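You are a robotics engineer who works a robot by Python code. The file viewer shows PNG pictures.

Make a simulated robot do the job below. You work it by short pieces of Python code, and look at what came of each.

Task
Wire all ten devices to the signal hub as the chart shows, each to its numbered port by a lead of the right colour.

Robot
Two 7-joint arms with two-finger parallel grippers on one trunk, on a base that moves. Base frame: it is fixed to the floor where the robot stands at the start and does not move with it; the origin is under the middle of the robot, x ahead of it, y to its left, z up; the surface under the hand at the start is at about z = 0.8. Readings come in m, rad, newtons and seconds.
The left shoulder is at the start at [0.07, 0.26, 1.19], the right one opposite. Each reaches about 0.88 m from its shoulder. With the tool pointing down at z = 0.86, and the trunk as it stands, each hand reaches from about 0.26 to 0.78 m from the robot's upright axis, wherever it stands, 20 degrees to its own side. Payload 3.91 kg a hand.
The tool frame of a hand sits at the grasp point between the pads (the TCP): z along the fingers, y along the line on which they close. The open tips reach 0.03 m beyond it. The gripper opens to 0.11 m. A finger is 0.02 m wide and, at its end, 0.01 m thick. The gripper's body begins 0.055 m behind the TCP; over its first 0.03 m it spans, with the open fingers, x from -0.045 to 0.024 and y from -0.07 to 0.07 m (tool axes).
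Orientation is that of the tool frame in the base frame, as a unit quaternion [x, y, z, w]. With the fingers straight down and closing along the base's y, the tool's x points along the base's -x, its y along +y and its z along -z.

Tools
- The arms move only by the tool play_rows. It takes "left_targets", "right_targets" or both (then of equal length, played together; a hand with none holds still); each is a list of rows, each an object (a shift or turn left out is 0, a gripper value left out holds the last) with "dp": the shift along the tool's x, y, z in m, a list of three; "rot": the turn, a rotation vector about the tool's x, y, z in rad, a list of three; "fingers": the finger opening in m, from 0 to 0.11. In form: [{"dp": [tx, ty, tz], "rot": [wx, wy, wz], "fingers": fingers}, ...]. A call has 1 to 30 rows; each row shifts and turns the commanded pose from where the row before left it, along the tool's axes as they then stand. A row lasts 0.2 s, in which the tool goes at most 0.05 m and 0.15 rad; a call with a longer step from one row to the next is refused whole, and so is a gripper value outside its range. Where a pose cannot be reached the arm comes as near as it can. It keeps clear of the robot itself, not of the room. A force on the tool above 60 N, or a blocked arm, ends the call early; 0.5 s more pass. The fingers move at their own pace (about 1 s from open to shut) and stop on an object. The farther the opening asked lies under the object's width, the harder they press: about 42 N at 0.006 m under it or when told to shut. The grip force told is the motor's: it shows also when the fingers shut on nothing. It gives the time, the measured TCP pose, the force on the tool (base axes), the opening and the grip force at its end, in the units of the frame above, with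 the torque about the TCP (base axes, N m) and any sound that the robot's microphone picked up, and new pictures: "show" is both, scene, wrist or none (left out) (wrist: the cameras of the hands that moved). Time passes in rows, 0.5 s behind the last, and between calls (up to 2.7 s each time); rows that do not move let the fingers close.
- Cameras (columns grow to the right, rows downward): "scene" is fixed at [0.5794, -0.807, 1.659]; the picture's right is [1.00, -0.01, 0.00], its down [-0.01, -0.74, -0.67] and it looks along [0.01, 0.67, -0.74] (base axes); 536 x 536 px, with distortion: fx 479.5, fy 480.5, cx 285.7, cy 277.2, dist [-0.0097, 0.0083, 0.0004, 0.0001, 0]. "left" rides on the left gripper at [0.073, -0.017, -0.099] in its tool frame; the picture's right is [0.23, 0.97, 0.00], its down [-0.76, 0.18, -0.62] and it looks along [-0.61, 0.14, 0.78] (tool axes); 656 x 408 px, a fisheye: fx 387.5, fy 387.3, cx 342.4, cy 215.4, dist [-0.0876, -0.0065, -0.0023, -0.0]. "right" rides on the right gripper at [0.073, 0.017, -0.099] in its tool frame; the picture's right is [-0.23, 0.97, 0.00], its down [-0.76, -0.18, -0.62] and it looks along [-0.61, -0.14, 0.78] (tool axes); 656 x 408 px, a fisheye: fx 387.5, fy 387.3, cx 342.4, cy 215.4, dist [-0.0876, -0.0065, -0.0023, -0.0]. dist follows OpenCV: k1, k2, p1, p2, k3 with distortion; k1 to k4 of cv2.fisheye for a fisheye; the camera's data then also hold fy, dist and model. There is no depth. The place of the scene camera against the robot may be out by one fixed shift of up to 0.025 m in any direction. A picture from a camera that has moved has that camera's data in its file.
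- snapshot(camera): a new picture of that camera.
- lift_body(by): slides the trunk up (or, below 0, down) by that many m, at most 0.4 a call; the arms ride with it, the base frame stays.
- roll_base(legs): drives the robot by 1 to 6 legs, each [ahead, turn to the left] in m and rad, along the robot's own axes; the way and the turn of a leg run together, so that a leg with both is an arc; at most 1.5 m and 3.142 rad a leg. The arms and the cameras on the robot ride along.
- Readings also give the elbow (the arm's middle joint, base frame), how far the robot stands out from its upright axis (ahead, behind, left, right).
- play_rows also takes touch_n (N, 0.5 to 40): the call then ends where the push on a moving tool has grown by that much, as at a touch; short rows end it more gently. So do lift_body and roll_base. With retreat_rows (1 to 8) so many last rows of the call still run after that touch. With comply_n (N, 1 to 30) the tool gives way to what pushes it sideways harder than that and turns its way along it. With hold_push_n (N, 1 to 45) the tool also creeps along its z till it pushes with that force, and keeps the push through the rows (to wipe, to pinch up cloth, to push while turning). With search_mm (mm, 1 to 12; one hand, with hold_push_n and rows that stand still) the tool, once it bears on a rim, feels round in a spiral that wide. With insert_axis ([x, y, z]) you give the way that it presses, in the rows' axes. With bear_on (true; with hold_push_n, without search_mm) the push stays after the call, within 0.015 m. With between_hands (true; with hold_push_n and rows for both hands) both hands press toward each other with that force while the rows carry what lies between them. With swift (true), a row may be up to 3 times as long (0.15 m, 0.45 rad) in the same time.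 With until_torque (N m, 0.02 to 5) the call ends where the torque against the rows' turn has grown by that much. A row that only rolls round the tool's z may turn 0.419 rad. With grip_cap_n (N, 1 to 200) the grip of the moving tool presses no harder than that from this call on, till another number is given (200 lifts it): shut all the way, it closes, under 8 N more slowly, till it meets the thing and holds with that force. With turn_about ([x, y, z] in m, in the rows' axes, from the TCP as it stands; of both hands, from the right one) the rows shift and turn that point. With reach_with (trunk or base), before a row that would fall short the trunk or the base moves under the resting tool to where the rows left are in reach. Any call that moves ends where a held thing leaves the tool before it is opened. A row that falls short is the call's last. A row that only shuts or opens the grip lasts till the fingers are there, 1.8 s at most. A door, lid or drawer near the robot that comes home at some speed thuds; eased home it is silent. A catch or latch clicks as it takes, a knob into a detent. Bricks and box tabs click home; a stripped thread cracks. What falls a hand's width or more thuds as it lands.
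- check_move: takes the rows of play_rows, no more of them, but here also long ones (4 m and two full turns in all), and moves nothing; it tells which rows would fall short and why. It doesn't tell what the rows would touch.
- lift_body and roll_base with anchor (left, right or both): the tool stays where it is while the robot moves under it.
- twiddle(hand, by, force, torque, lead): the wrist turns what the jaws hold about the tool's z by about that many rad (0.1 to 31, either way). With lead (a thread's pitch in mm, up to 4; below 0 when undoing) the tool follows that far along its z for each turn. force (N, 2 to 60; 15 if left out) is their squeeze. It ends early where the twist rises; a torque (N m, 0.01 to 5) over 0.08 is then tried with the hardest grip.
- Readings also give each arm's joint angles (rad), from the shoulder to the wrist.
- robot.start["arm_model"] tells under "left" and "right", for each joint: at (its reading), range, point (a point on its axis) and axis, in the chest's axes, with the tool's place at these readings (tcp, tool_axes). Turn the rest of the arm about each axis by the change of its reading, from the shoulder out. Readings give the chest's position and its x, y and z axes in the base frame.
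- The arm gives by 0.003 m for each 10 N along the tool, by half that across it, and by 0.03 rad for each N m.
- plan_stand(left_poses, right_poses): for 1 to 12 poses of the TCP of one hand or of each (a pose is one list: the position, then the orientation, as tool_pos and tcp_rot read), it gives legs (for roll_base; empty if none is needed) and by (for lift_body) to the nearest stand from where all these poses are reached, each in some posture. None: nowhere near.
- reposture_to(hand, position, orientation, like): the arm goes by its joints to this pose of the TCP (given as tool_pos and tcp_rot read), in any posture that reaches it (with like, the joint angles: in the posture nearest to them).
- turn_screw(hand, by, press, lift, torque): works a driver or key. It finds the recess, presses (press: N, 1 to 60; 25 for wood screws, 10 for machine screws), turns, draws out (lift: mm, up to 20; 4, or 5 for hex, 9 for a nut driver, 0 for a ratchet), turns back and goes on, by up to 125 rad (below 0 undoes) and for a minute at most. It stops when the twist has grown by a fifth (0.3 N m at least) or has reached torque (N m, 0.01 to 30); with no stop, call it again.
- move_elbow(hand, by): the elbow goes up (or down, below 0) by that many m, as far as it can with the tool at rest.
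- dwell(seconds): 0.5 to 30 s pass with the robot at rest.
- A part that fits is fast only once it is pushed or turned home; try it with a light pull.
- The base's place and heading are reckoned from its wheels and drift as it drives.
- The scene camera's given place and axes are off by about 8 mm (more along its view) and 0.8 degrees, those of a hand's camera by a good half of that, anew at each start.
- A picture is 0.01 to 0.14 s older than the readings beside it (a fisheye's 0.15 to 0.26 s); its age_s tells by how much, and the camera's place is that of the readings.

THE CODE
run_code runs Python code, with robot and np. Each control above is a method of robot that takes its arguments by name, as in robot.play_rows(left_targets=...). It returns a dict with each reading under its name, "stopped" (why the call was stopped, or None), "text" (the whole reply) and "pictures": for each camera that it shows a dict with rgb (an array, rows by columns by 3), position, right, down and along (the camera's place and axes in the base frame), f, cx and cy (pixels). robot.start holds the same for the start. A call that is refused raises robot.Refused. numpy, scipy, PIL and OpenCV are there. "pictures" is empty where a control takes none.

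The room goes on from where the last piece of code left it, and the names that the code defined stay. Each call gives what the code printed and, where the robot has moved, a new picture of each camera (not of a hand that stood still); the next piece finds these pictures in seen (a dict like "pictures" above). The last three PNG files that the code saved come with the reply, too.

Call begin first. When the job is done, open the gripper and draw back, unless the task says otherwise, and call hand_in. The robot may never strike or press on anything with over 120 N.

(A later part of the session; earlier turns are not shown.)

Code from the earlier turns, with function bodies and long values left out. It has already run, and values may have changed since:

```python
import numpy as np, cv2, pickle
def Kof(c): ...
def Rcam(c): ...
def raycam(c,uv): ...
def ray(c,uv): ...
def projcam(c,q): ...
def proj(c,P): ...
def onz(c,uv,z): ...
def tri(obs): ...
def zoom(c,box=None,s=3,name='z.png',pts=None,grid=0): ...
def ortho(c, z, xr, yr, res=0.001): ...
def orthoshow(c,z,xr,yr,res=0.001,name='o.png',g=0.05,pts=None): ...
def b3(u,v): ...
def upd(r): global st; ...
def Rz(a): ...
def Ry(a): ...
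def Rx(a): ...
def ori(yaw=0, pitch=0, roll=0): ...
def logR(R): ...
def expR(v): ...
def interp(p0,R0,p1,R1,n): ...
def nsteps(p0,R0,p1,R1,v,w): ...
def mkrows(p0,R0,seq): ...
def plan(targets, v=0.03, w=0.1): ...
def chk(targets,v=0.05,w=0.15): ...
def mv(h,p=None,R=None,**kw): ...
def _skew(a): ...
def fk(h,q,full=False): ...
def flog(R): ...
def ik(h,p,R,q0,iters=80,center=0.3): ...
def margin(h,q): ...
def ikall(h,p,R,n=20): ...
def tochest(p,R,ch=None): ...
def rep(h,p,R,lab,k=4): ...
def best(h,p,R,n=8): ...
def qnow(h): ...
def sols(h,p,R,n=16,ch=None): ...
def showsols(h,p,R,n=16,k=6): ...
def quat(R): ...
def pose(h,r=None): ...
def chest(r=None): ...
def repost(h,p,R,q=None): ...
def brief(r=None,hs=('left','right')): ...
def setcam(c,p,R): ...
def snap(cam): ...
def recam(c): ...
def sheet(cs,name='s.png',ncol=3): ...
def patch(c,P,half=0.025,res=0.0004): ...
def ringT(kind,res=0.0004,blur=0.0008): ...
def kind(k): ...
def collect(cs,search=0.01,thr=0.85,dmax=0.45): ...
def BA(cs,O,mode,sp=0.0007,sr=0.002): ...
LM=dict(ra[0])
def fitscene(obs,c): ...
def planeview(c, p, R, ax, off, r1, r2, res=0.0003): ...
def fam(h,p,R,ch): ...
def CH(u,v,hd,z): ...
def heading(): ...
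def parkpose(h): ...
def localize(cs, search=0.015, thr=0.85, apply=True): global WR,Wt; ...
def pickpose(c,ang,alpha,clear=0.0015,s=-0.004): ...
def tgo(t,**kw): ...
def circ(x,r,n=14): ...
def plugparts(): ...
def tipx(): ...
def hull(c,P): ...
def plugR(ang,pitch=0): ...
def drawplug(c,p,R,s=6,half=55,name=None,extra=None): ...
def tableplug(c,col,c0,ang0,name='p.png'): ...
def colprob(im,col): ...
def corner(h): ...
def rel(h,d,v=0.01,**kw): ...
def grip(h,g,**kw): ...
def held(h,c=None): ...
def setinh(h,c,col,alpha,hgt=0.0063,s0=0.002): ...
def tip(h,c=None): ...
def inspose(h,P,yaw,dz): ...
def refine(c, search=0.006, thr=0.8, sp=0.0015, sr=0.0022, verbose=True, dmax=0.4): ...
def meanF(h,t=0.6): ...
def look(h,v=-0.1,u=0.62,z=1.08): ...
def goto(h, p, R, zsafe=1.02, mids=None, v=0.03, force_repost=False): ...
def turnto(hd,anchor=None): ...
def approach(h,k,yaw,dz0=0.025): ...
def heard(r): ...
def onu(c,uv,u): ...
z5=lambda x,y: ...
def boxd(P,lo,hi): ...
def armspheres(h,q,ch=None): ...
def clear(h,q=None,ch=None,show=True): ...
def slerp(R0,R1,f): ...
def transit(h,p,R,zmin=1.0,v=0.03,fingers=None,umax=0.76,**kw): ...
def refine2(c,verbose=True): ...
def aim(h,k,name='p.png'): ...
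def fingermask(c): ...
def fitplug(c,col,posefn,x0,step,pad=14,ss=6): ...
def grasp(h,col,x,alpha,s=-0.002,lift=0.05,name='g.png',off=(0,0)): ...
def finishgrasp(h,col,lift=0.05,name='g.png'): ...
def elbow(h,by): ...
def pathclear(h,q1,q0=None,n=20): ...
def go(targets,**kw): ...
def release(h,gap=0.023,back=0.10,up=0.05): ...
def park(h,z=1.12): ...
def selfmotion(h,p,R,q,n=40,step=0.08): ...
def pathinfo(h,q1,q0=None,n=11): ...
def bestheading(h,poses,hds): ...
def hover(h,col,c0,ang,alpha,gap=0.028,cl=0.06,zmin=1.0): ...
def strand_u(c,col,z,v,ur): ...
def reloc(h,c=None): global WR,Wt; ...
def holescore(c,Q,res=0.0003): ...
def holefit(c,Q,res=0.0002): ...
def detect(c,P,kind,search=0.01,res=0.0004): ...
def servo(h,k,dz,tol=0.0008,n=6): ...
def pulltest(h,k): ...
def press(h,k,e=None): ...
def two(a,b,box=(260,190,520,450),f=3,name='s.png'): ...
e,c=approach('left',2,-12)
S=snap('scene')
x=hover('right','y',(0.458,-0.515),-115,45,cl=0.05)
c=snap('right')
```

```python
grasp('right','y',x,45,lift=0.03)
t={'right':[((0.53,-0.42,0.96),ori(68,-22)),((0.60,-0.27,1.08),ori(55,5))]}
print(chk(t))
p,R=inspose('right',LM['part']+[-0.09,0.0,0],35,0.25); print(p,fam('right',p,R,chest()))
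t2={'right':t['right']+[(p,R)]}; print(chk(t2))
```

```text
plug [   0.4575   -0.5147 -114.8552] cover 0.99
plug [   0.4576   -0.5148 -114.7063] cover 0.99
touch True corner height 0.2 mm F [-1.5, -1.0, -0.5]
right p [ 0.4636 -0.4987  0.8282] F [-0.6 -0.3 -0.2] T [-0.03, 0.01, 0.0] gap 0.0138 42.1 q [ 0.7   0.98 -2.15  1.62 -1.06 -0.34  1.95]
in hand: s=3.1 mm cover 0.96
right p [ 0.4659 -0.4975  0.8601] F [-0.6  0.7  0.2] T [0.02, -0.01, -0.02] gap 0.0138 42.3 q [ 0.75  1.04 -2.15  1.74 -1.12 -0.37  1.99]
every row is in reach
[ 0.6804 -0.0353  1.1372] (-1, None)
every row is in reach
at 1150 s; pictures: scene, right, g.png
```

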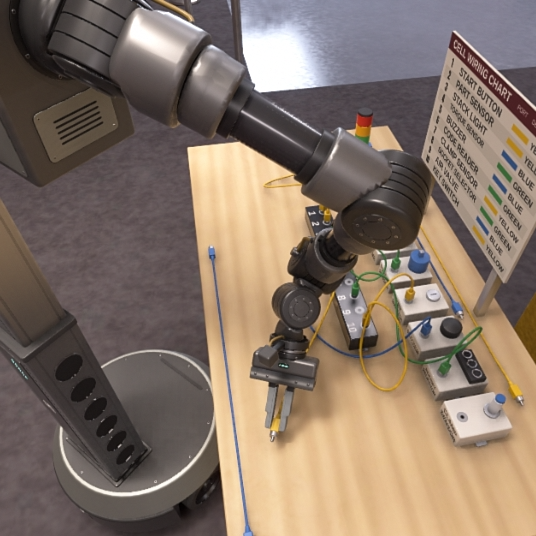

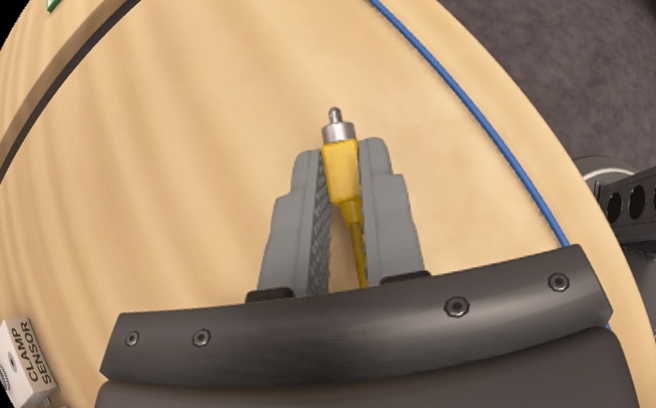

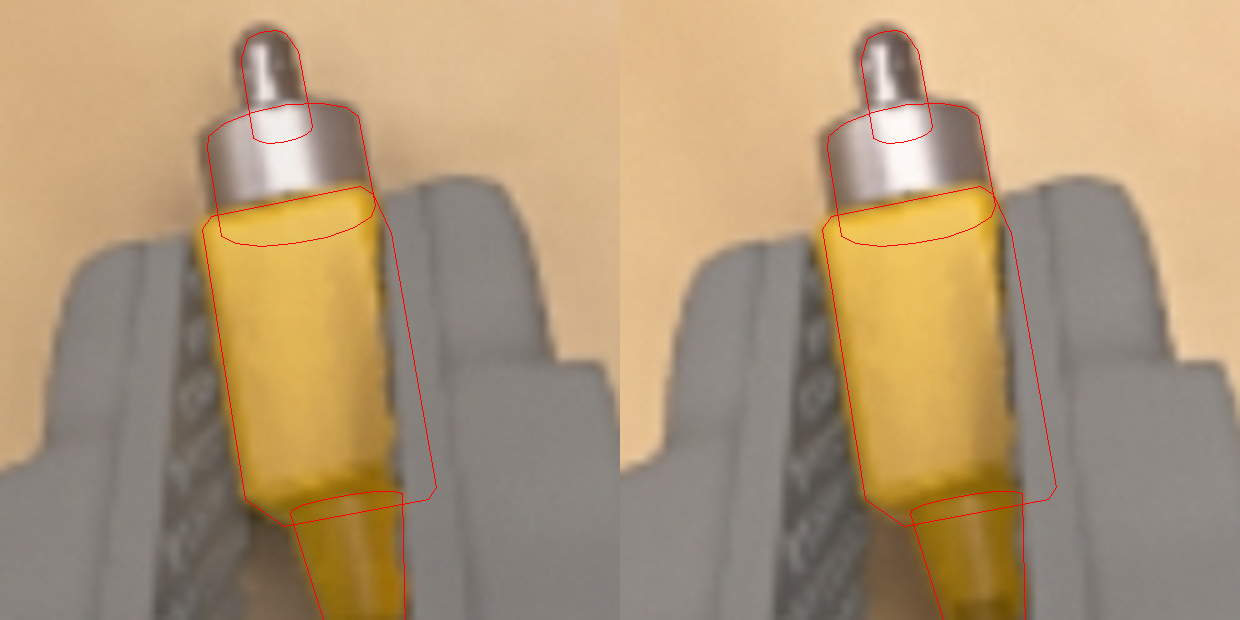

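```python
t={'right':[((0.54,-0.42,0.96),ori(68,-22)),((0.60,-0.27,1.06),ori(55,5))]}
tgo(t,v=0.02,touch_n=3)
turnto(28,'right'); brief(hs=('right',))
p,R=inspose('right',LM['part']+[-0.08,0.02,0],35,0.24)
t={'right':[(p,R)]}; print(chk(t))
tgo(t,v=0.02,touch_n=3); clear('right')
c=snap('right'); cl=snap('left'); S=snap('scene'); zoom(S,(230,110,490,370),4,'z.png')
```

```text
right at [ 0.602  -0.2694  1.0564] err 4.2 mm 0.5 deg F [-0.4, 0.7, 0.1] q [ 1.26  1.45 -1.68  2.38 -1.24 -0.37  2.21]
heading 28.2 chest [ 0.0895 -0.1379  1.4174] None
right p [ 0.6019 -0.2691  1.057 ] F [-0.8 -0.7  0.3] T [-0.04, -0.01, -0.02] gap 0.0138 41.8 q [ 1.39  1.06 -1.72  2.2  -1.3  -0.3   2.21]
every row is in reach
right at [ 0.6912 -0.0157  1.1264] err 1.2 mm 0.2 deg F [-0.8, 0.3, -0.2] q [ 1.43  0.59 -1.66  2.   -1.13 -0.92  2.67]
  clearance arm [('chart', 0.21), ('hub', 0.325), ('tops', 0.337)]
  clearance grip [('chart', 0.22), ('hub', 0.287), ('tops', 0.301)]
at 1181 s; pictures: scene, right, left, z.png
```

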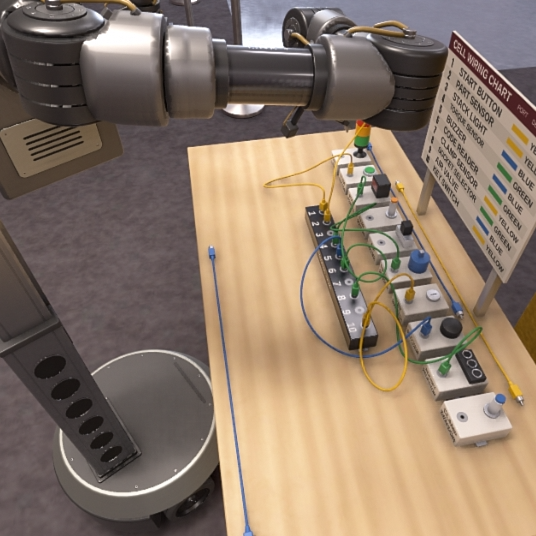

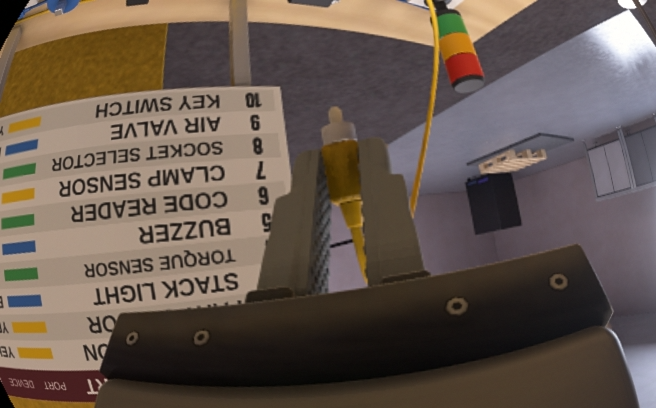

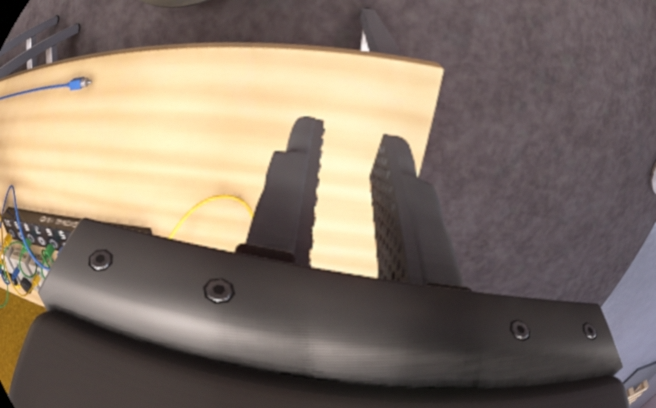

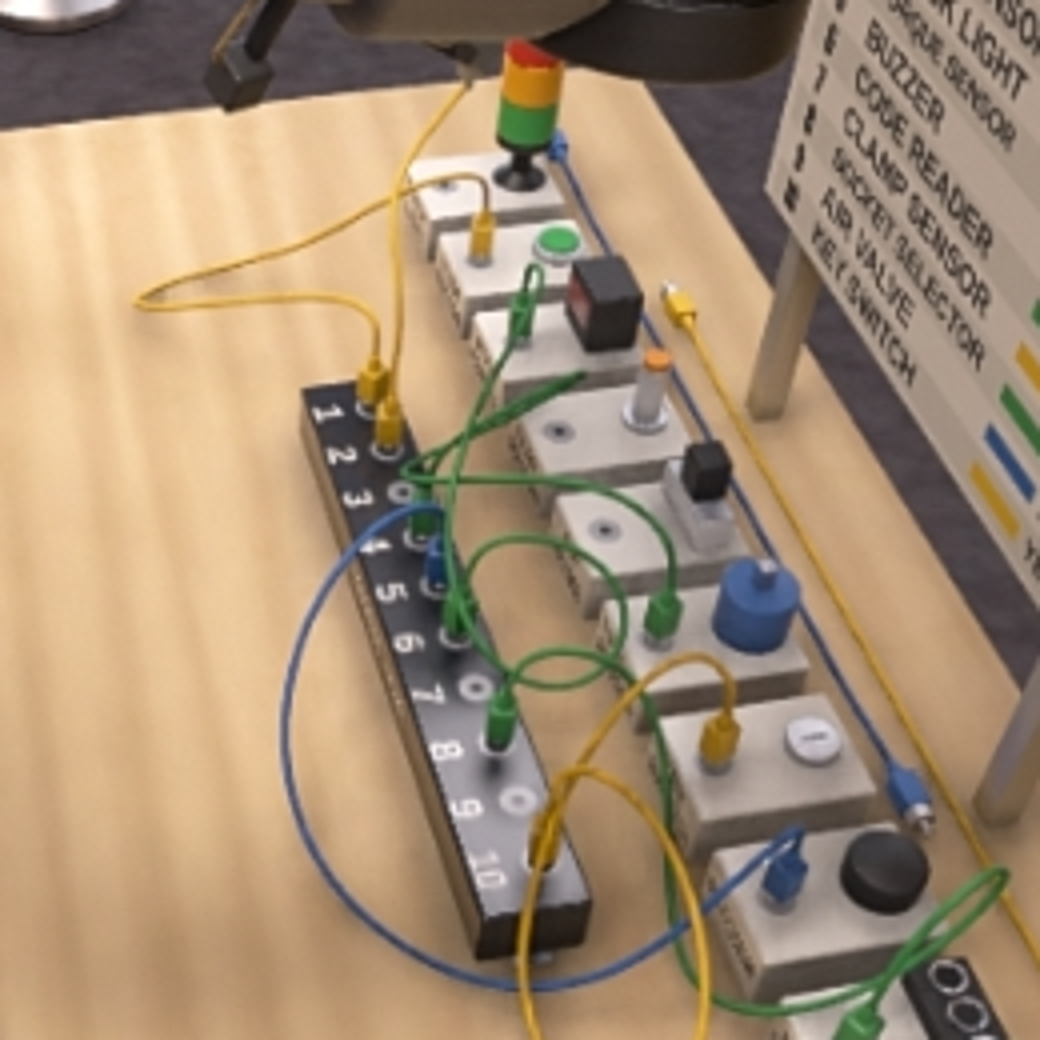

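```python
p,R=inspose('right',LM['part']+[0.012,0.0,0],20,0.13); p2,R2=inspose('right',LM['part']+[0.012,0.0,0],15,0.085)
t={'right':[(p,R),(p2,R2)]}; print(chk(t))
tgo({'right':[(p,R)]},v=0.015,touch_n=3); c1=snap('right'); S1=snap('scene')
tgo({'right':[(p2,R2)]},v=0.012,touch_n=3); clear('right')
c=reloc('right'); S=snap('scene'); sheet([c1['rgb'][::-1,::-1],c['rgb'][::-1,::-1]],'s2.png',2); two(S1,S,box=(230,110,490,370))
```

```text
every row is in reach
right at [ 0.7795 -0.0293  1.0165] err 1.1 mm 0.2 deg F [0.7, -0.8, 0.2] q [ 1.26  0.55 -1.76  1.56 -0.69 -0.93  2.39]
right at [ 0.7795 -0.0289  0.9737] err 1.6 mm 0.4 deg F [-0.3, 0.3, -0.4] q [ 1.19  0.48 -1.78  1.43 -0.63 -0.96  2.41]
  clearance arm [('tops', 0.166), ('hub', 0.171), ('devs', 0.18)]
  clearance grip [('hub', 0.124), ('tops', 0.139), ('chart', 0.152)]
reloc: too few rings 1
at 1190 s; pictures: scene, right, s2.png, s.png
```

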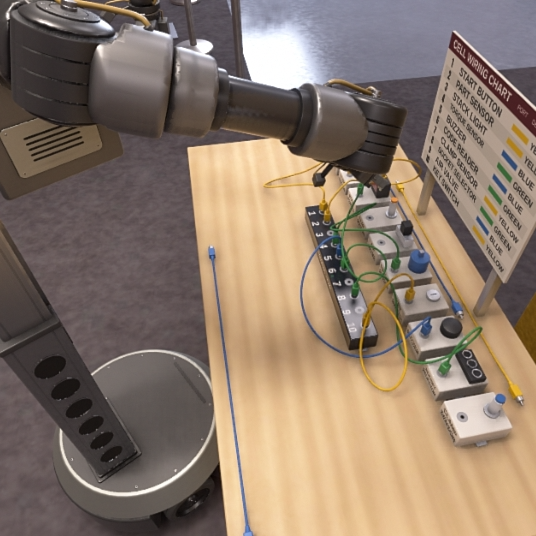

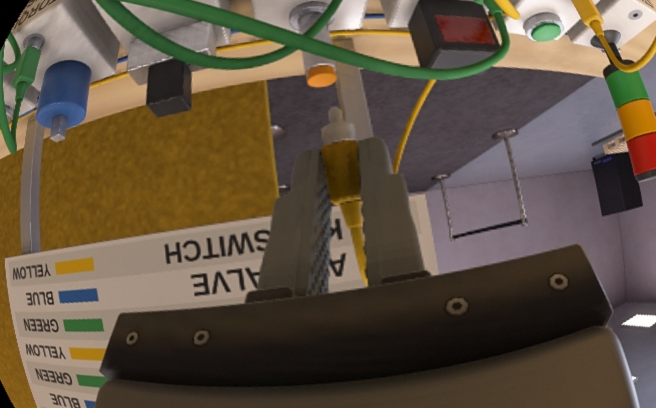

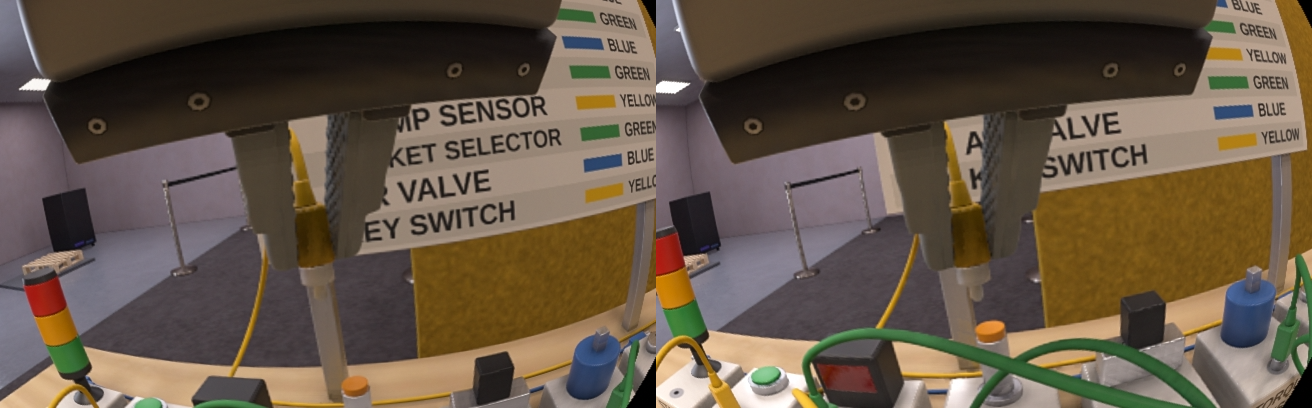

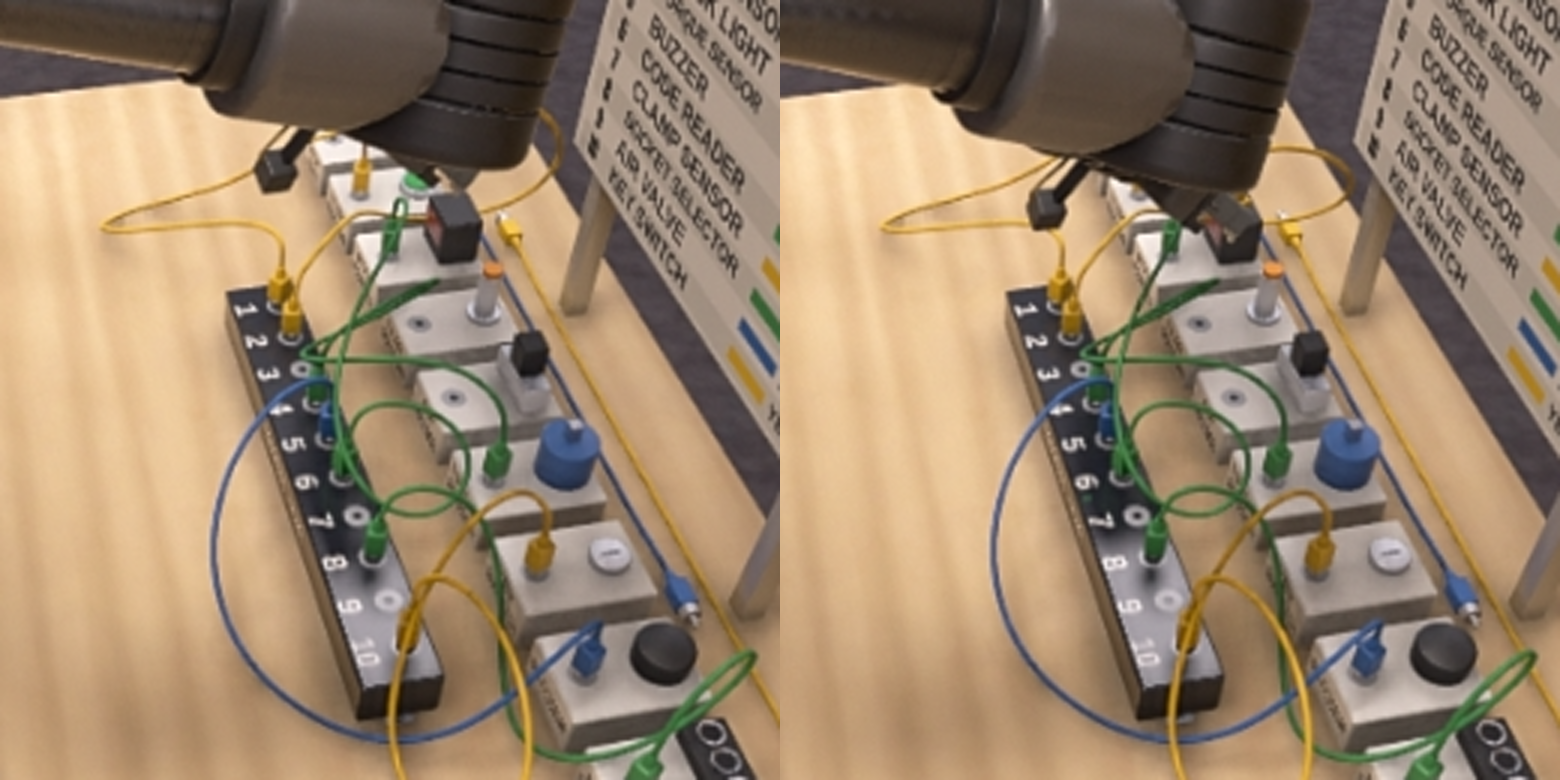

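```python
pa,Ra=inspose('right',LM['part']+[-0.08,0.03,0],45,0.25)
pb,Rb=inspose('right',np.array([0.62,0.15,0.8404]),70,0.22)
pc,Rc=inspose('right',np.array([0.64,0.12,0.8404]),70,0.11)
print(pose('left')[0]); print(chk({'right':[(pa,Ra),(pb,Rb),(pc,Rc)]}))
for p,R in ((pa,Ra),(pb,Rb),(pc,Rc)): print(fam('right',p,R,chest()))
```

```text
[0.3188 0.3258 1.1203]
every row is in reach
(0.512798429529794, array([ 1.5181,  0.6531, -1.7777,  2.0005, -0.8417, -0.7827,  2.3637]))
(0.7282542443505864, array([ 1.4105,  0.3899, -1.7448,  1.785 , -0.6231, -0.5981,  1.9227]))
(0.8612681170782084, array([ 0.9431,  0.4598, -1.3984,  1.6081, -0.4962, -0.608 ,  1.3486]))
at 1190 s; pictures: scene
```

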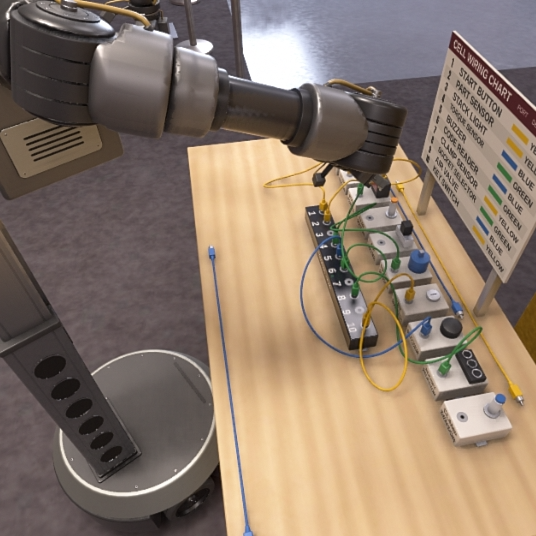

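```python
p0,R0=pose('right')
tgo({'right':[(p0+[0,0,0.06],R0),(pa,Ra)]},v=0.02,touch_n=3,quiet=True)
tgo({'right':[(pb,Rb)]},v=0.02,touch_n=3); S1=snap('scene'); c1=snap('right')
tgo({'right':[(pc,Rc)]},v=0.015,touch_n=3); clear('right')
c=snap('right'); S=snap('scene'); sheet([c1['rgb'][::-1,::-1],c['rgb'][::-1,::-1]],'s2.png',2); two(S1,S,box=(200,60,460,320)); cl=snap('left')
```

```text
right at [0.6146 0.1295 1.1054] err 2.7 mm 0.3 deg F [0.4, 0.7, -0.2] q [ 1.33  0.4  -1.63  1.77 -0.68 -0.62  1.85]
right at [0.6302 0.0984 1.0009] err 4.6 mm 0.4 deg F [-0.3, -0.2, -0.5] q [ 1.16  0.46 -1.74  1.64 -0.36 -0.56  1.56]
  clearance arm [('hub', 0.201), ('chart', 0.22), ('table', 0.238)]
  clearance grip [('hub', 0.166), ('table', 0.192), ('devs', 0.208)]
at 1211 s; pictures: scene, right, s2.png, s.png
```

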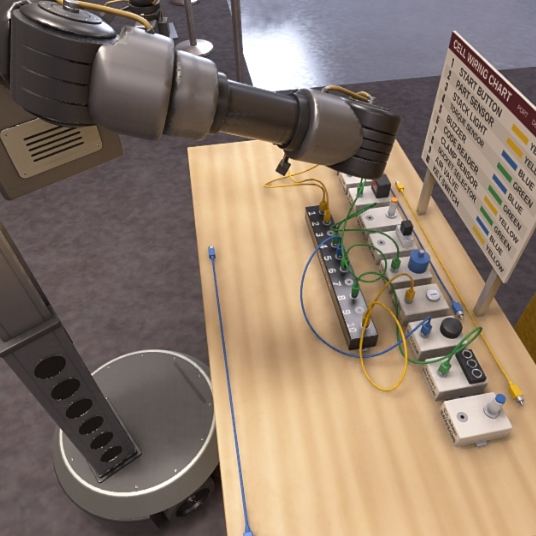

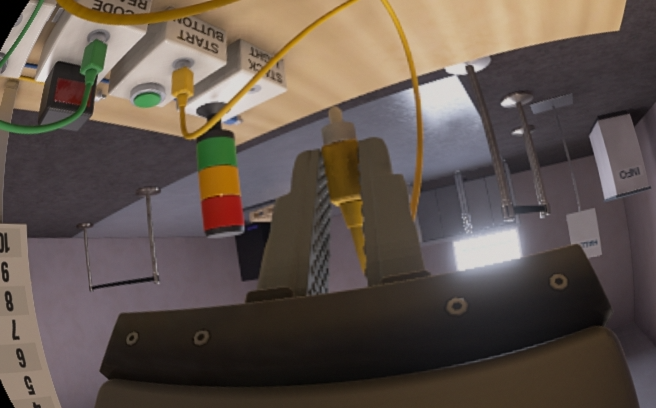

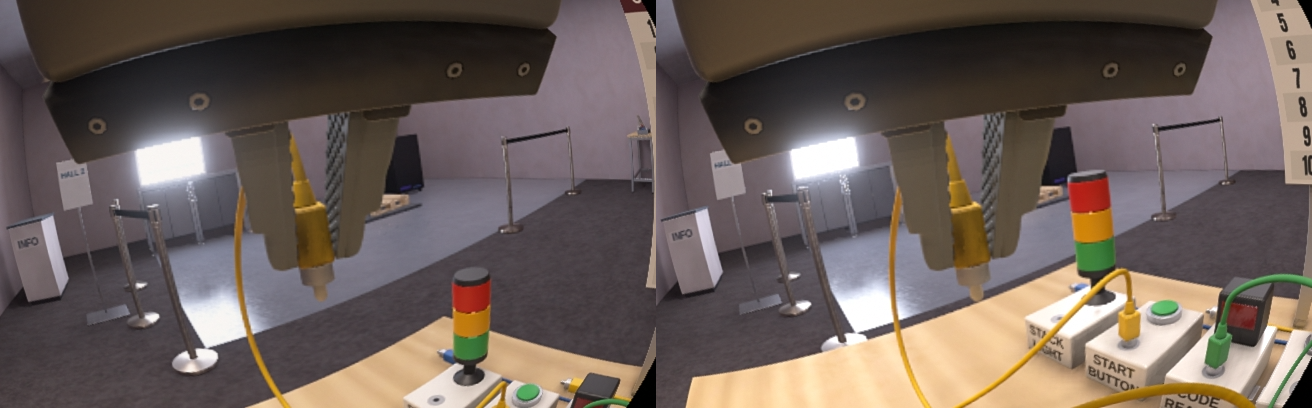

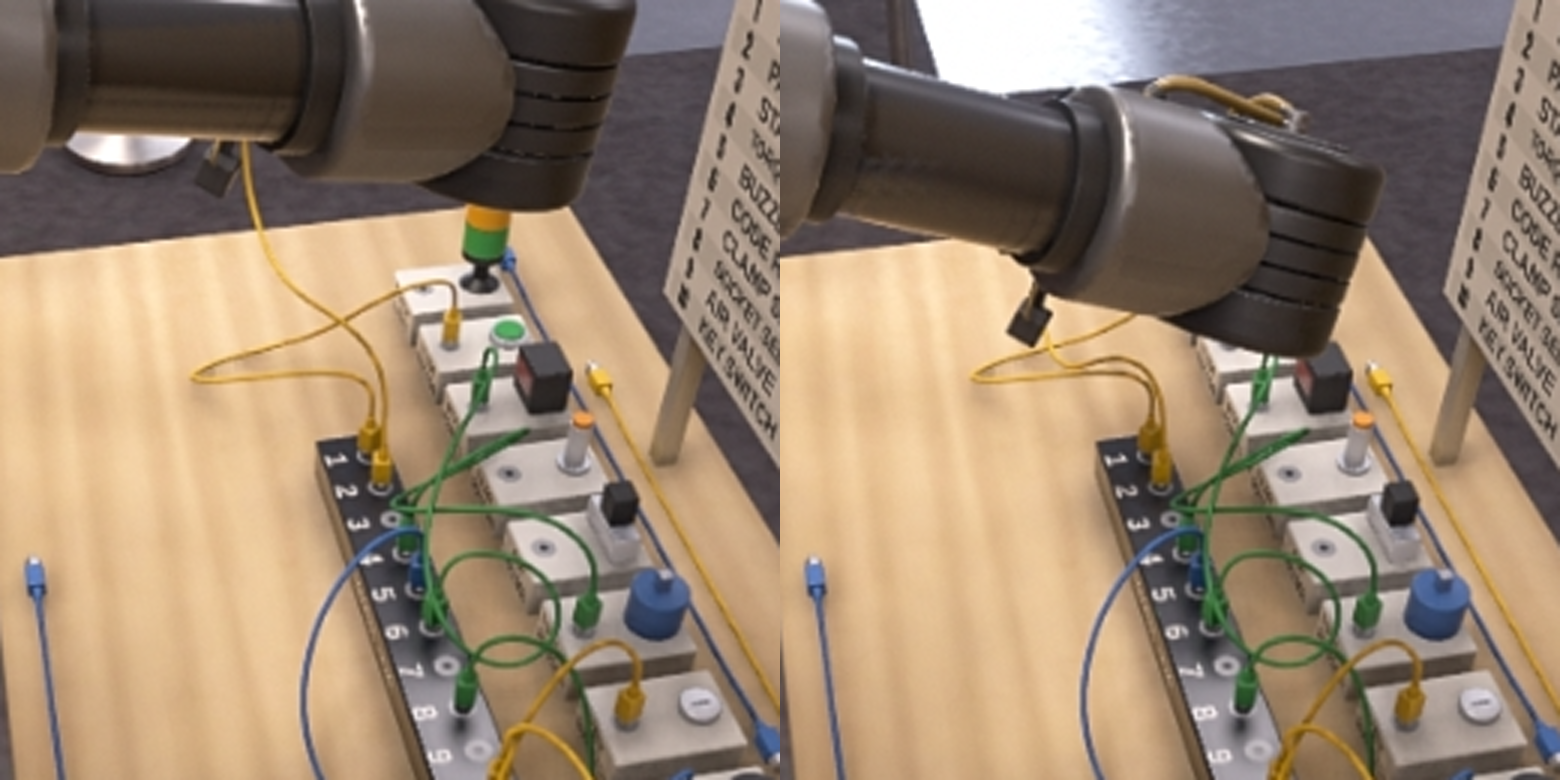

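```python
pd,Rd=inspose('right',np.array([0.72,0.04,0.8404]),60,0.11)
pe,Re=inspose('right',LM['part']+[0.012,0,0],40,0.09)
print(chk({'right':[(pd,Rd),(pe,Re)]}))
tgo({'right':[(pd,Rd)]},v=0.015,touch_n=3); S1=snap('scene'); c1=snap('right')
tgo({'right':[(pe,Re)]},v=0.012,touch_n=3); clear('right')
c=snap('right'); S=snap('scene'); sheet([c1['rgb'][::-1,::-1],c['rgb'][::-1,::-1]],'s2.png',2); two(S1,S,box=(200,60,460,320)); cl=snap('left'); zoom(cl,(0,150,330,408),3,'l.png')
```

```text
every row is in reach
right at [0.7088 0.02   0.9956] err 1.6 mm 0.3 deg F [-0.6, 0.6, 0.1] q [ 1.15  0.63 -1.74  1.62 -0.3  -0.52  1.58]
right at [ 0.7832 -0.0358  0.9761] err 1.5 mm 0.3 deg F [0.4, -0.2, -0.1] q [ 1.09  0.66 -1.68  1.49 -0.3  -0.64  1.72]
  clearance arm [('tops', 0.157), ('chart', 0.164), ('hub', 0.174)]
  clearance grip [('tops', 0.121), ('chart', 0.123), ('hub', 0.127)]
at 1220 s; pictures: scene, right, s2.png, s.png, l.png
```

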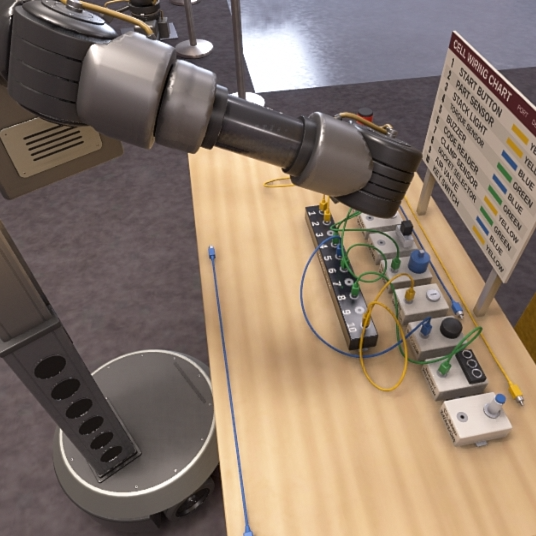

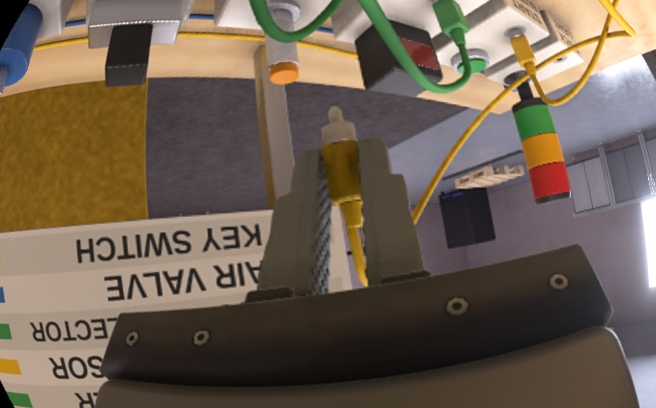

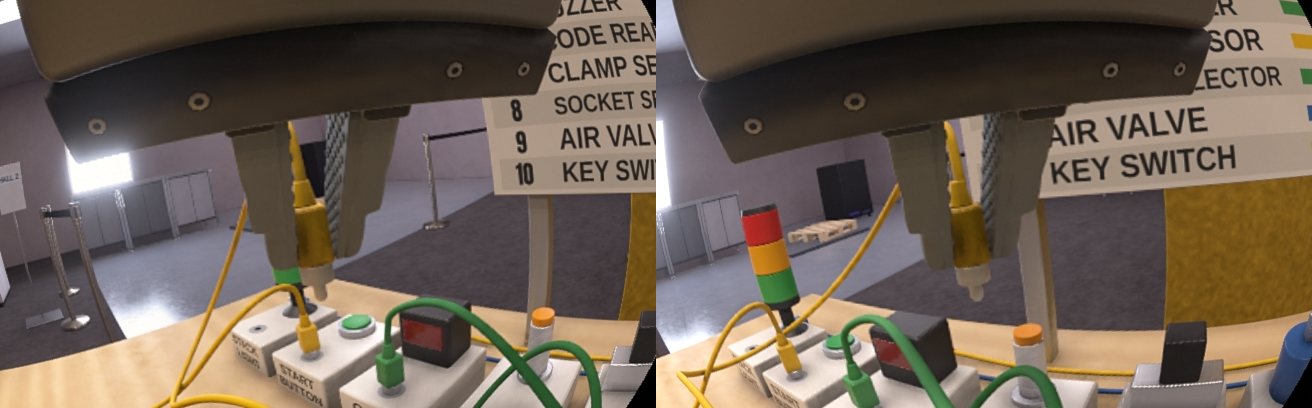

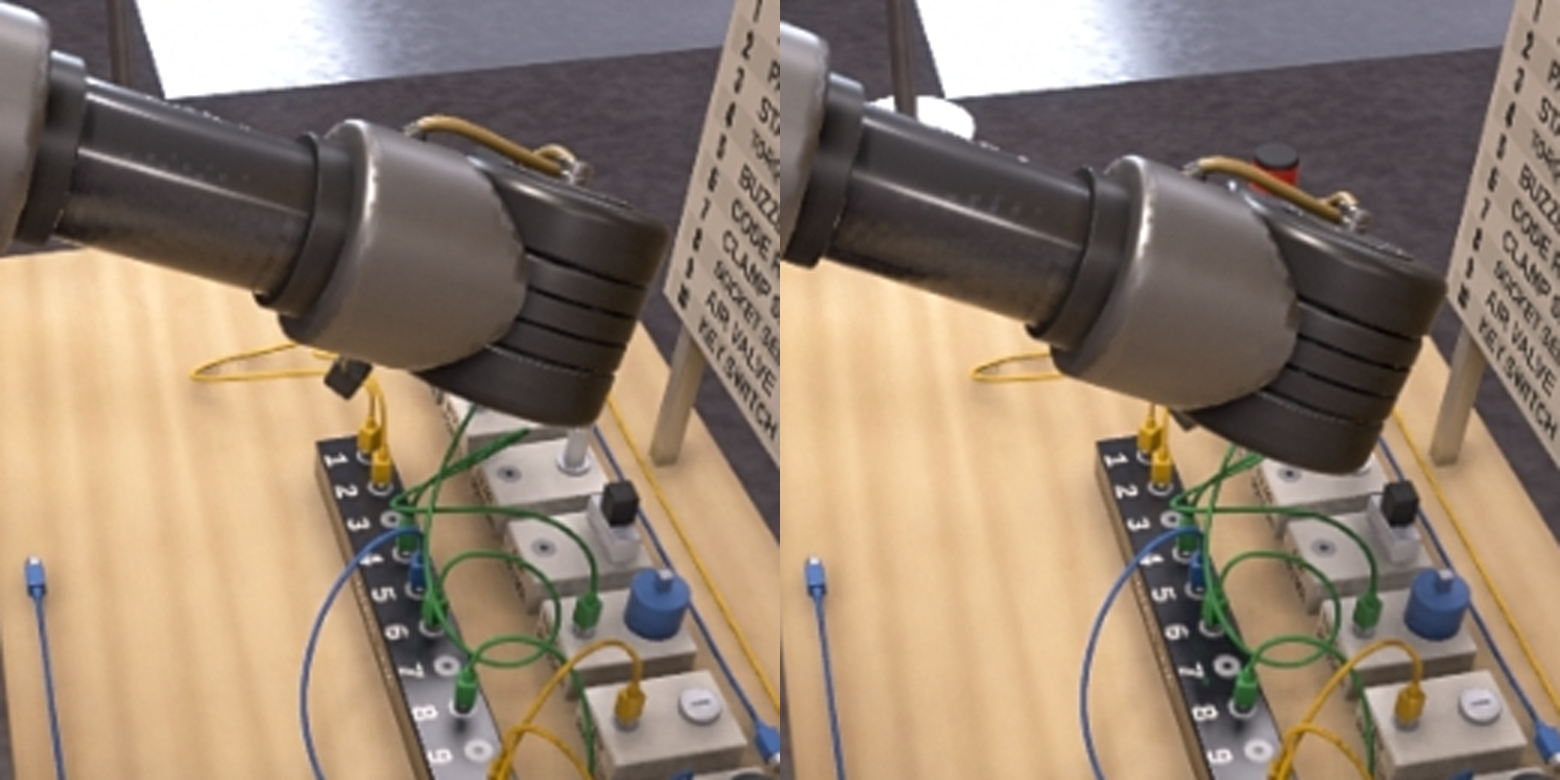

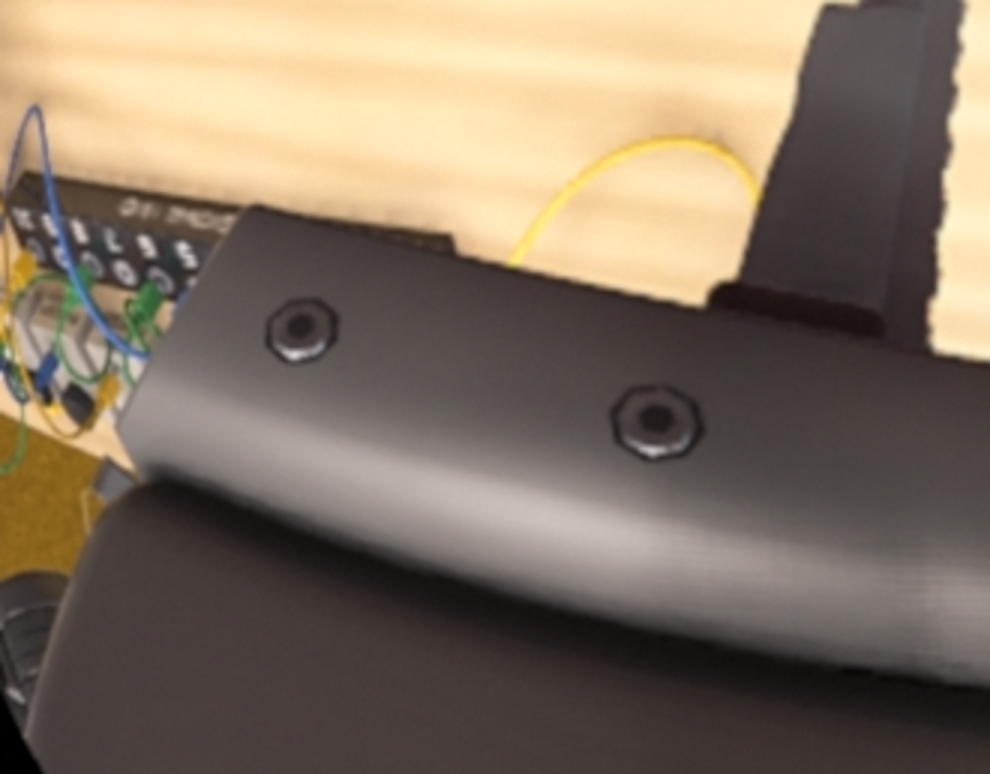

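```python
pf,Rf=inspose('right',LM['part']+[0.010,0,0],25,0.04)
tgo({'right':[(pf,Rf)]},v=0.008,touch_n=3); clear('right')
c=reloc('right'); zoom(c['rgb'][::-1,::-1],None,2,'r.png')
```

```text
right at [ 0.7801 -0.0325  0.9281] err 2.0 mm 0.3 deg F [-0.4, 0.0, -0.3] q [ 1.    0.54 -1.66  1.36 -0.24 -0.83  1.86]
  clearance arm [('hub', 0.125), ('tops', 0.128), ('devs', 0.135)]
  clearance grip [('hub', 0.078), ('tops', 0.095), ('devs', 0.11)]
reloc: too few rings 2
at 1222 s; pictures: scene, right, r.png
```

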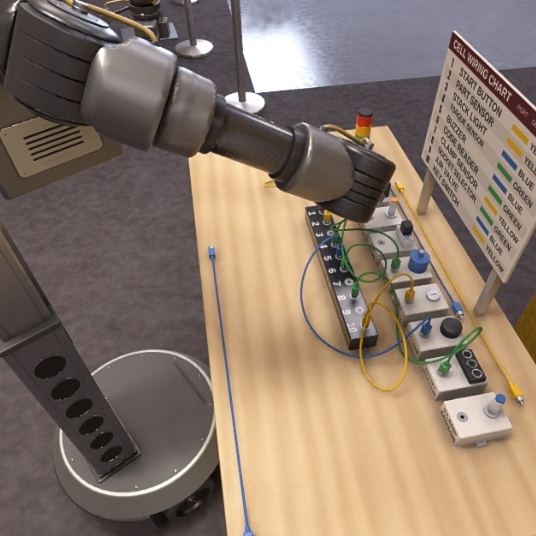

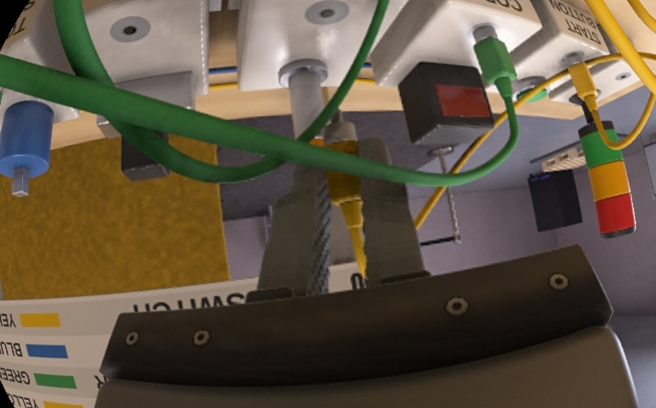

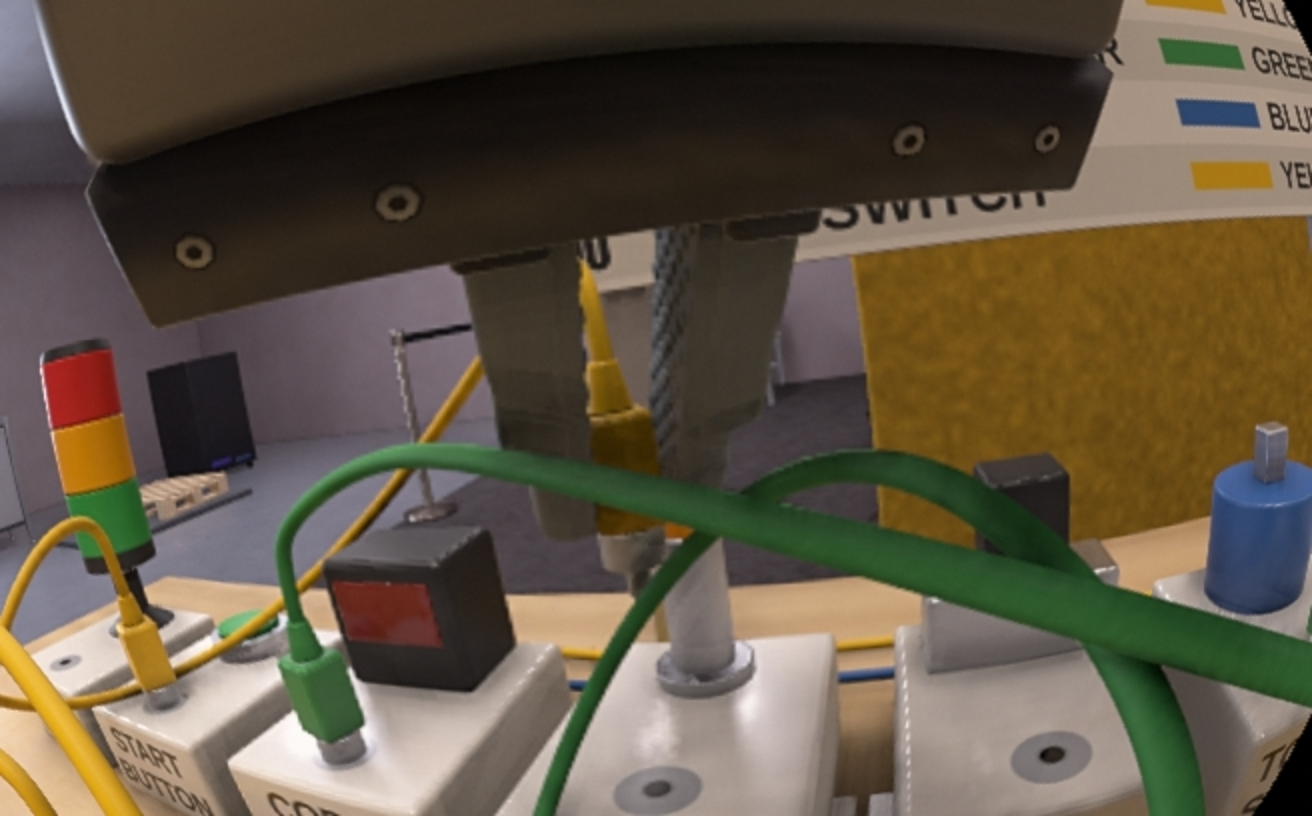

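```python
e,c=approach('right','part',22)
zoom(c['rgb'][::-1,::-1],None,2,'r.png')
```

```text
socket-tip [  0.2  -1.2 -26.8] rings ['stack', 'air'] corr [1.7 0.3 0.9] px 0.02 tilt 0.2
  socket-tip [  0.9  -0.3 -10.4] rings ['air'] corr [-0.  -0.9  0.2] px 0.01 tilt 0.1
  socket-tip [ 1.4  1.  -6.6] rings ['air'] corr [ 0.4 -0.2  0.6] px 0.01 tilt 0.2
  socket-tip [-0.2  0.2 -6.3] rings ['air'] corr [ 0.2 -0.5  0.4] px 0.01 tilt 0.2
at 1227 s; pictures: scene, right, p.png, r.png
```

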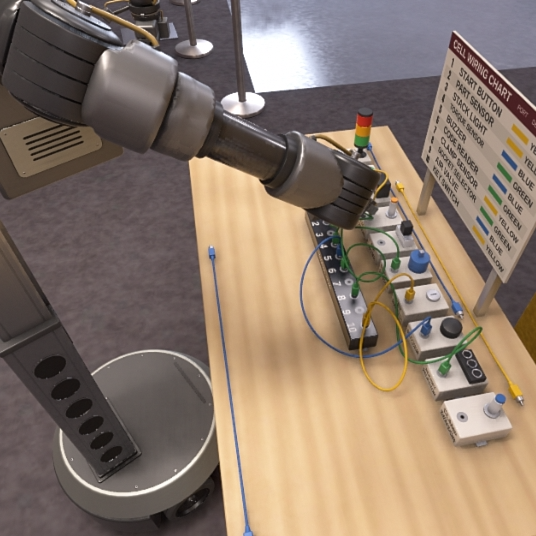

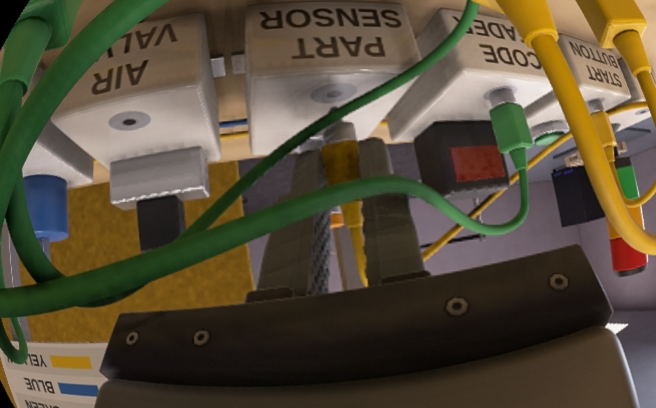

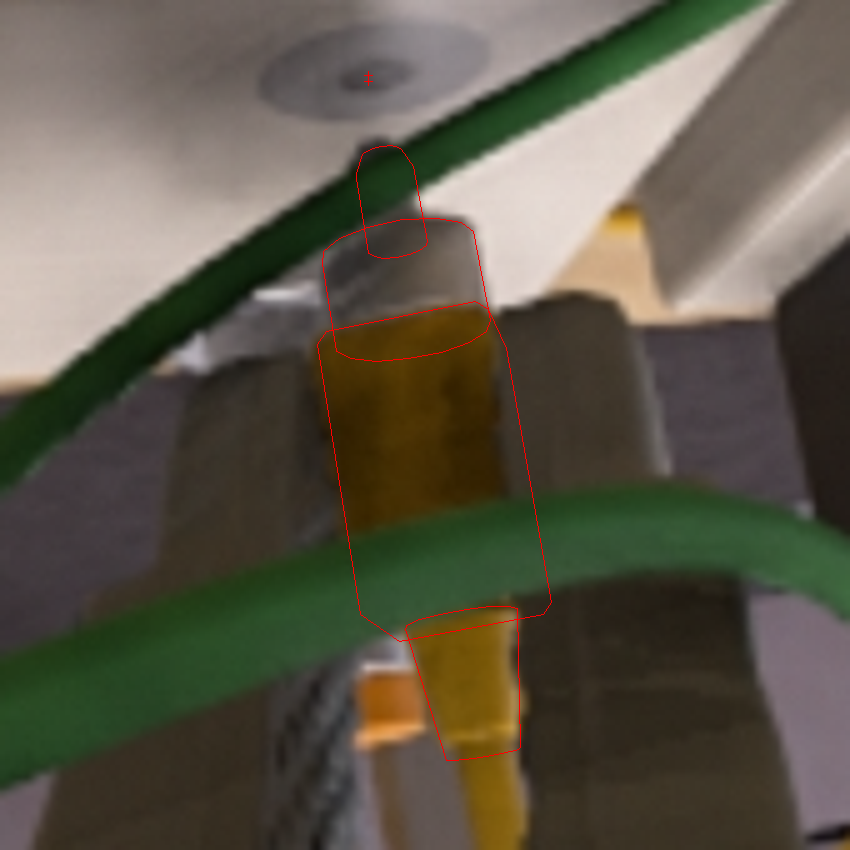

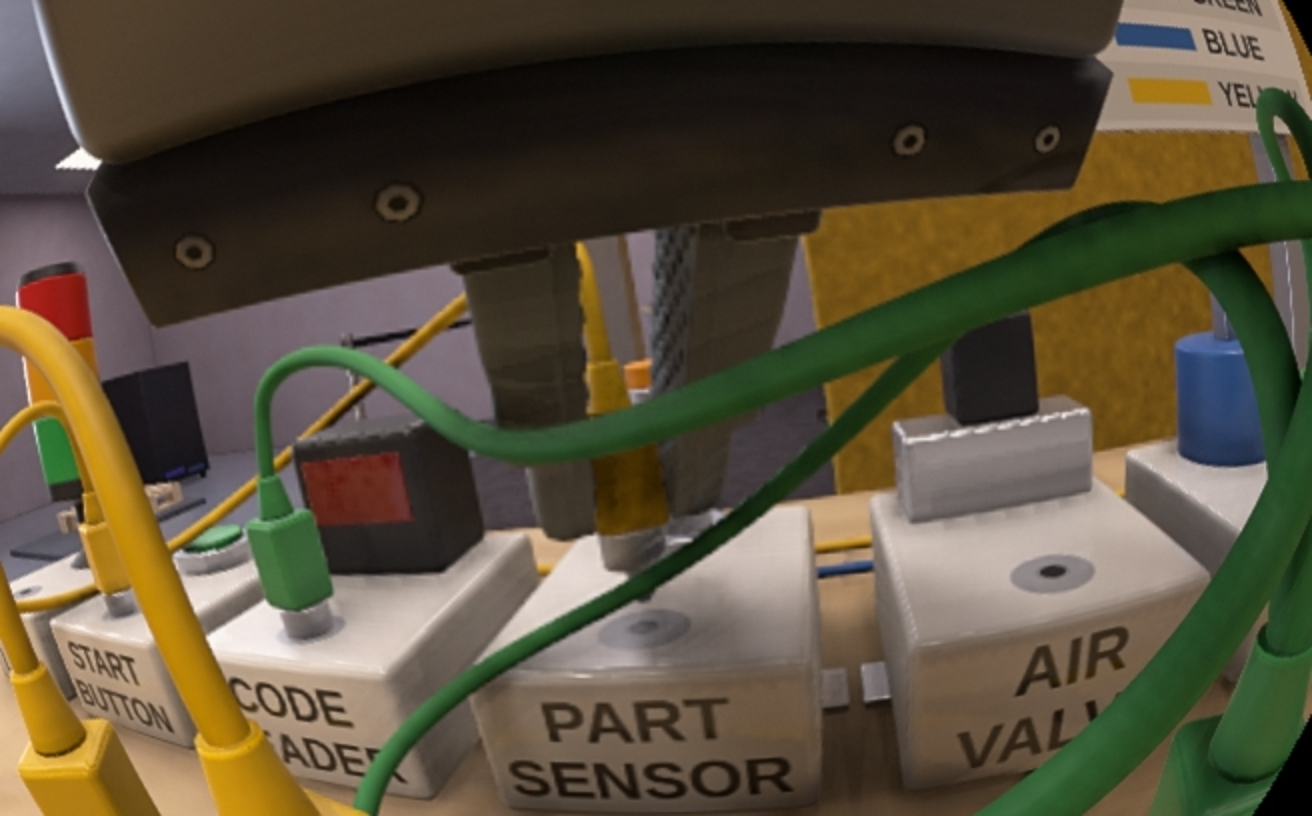

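```python
c=snap('right'); c=refine2(c)
from scipy.ndimage import map_coordinates
def widthat(c,px,dirv,col,L=14):
    dirv=np.array(dirv,float); dirv/=np.linalg.norm(dirv); n=np.array([-dirv[1],dirv[0]])
    s=np.arange(-L,L,0.1); out=[]
    for t in (-2,-1,0,1,2):
        P=np.array(px)+t*dirv+s[:,None]*n
        out.append(np.stack([map_coordinates(c['rgb'][...,k].astype(float),[P[:,1],P[:,0]],order=1) for k in range(3)],1))
    return s,np.mean(out,0)
for px,dv in [((365,98),(1,-0.55)),((300,138),(1,-0.7)),((400,80),(1,-0.52))]:
    s,pr=widthat(c,px,dv,'g'); r=pr[:,0]; lo=r.min(); i=r.argmin()
    a=r[:20].mean(); b=r[-20:].mean()
    i0=np.where(r[:i]>(lo+a)/2)[0][-1]; i1=i+np.where(r[i:]>(lo+b)/2)[0][0]
    print(px,'width px',(i1-i0)*0.1)
# own cable above the boot
s,pr=widthat(c,(358,255),(0.15,1),'y',9); print(np.round(pr[::10]).astype(int).tolist())
pp,PR=held('right',c); print('dist to cable',np.linalg.norm(pp-PR[:,0]*0.036-c['position']),'dist to tip',np.linalg.norm(tip('right',c)-c['position']))
zoom(c,(240,40,440,280),5,'z.png')
S=snap('scene'); zoom(S,(330,160,420,250),10,'z2.png')
```

```text
(365, 98) width px 10.3
(300, 138) width px 11.100000000000001
(400, 80) width px 10.200000000000001
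[[58, 49, 34], [63, 52, 30], [80, 63, 28], [108, 84, 30], [131, 99, 29], [139, 103, 24], [142, 105, 20], [142, 105, 19], [142, 104, 18], [140, 104, 19], [134, 100, 22], [125, 95, 34], [116, 91, 53], [108, 89, 71], [105, 90, 81], [104, 90, 85], [103, 90, 85], [102, 90, 85]]
dist to cable 0.15356268302287335 dist to tip 0.16633507555164406
at 1227 s; pictures: z.png, z2.png
```

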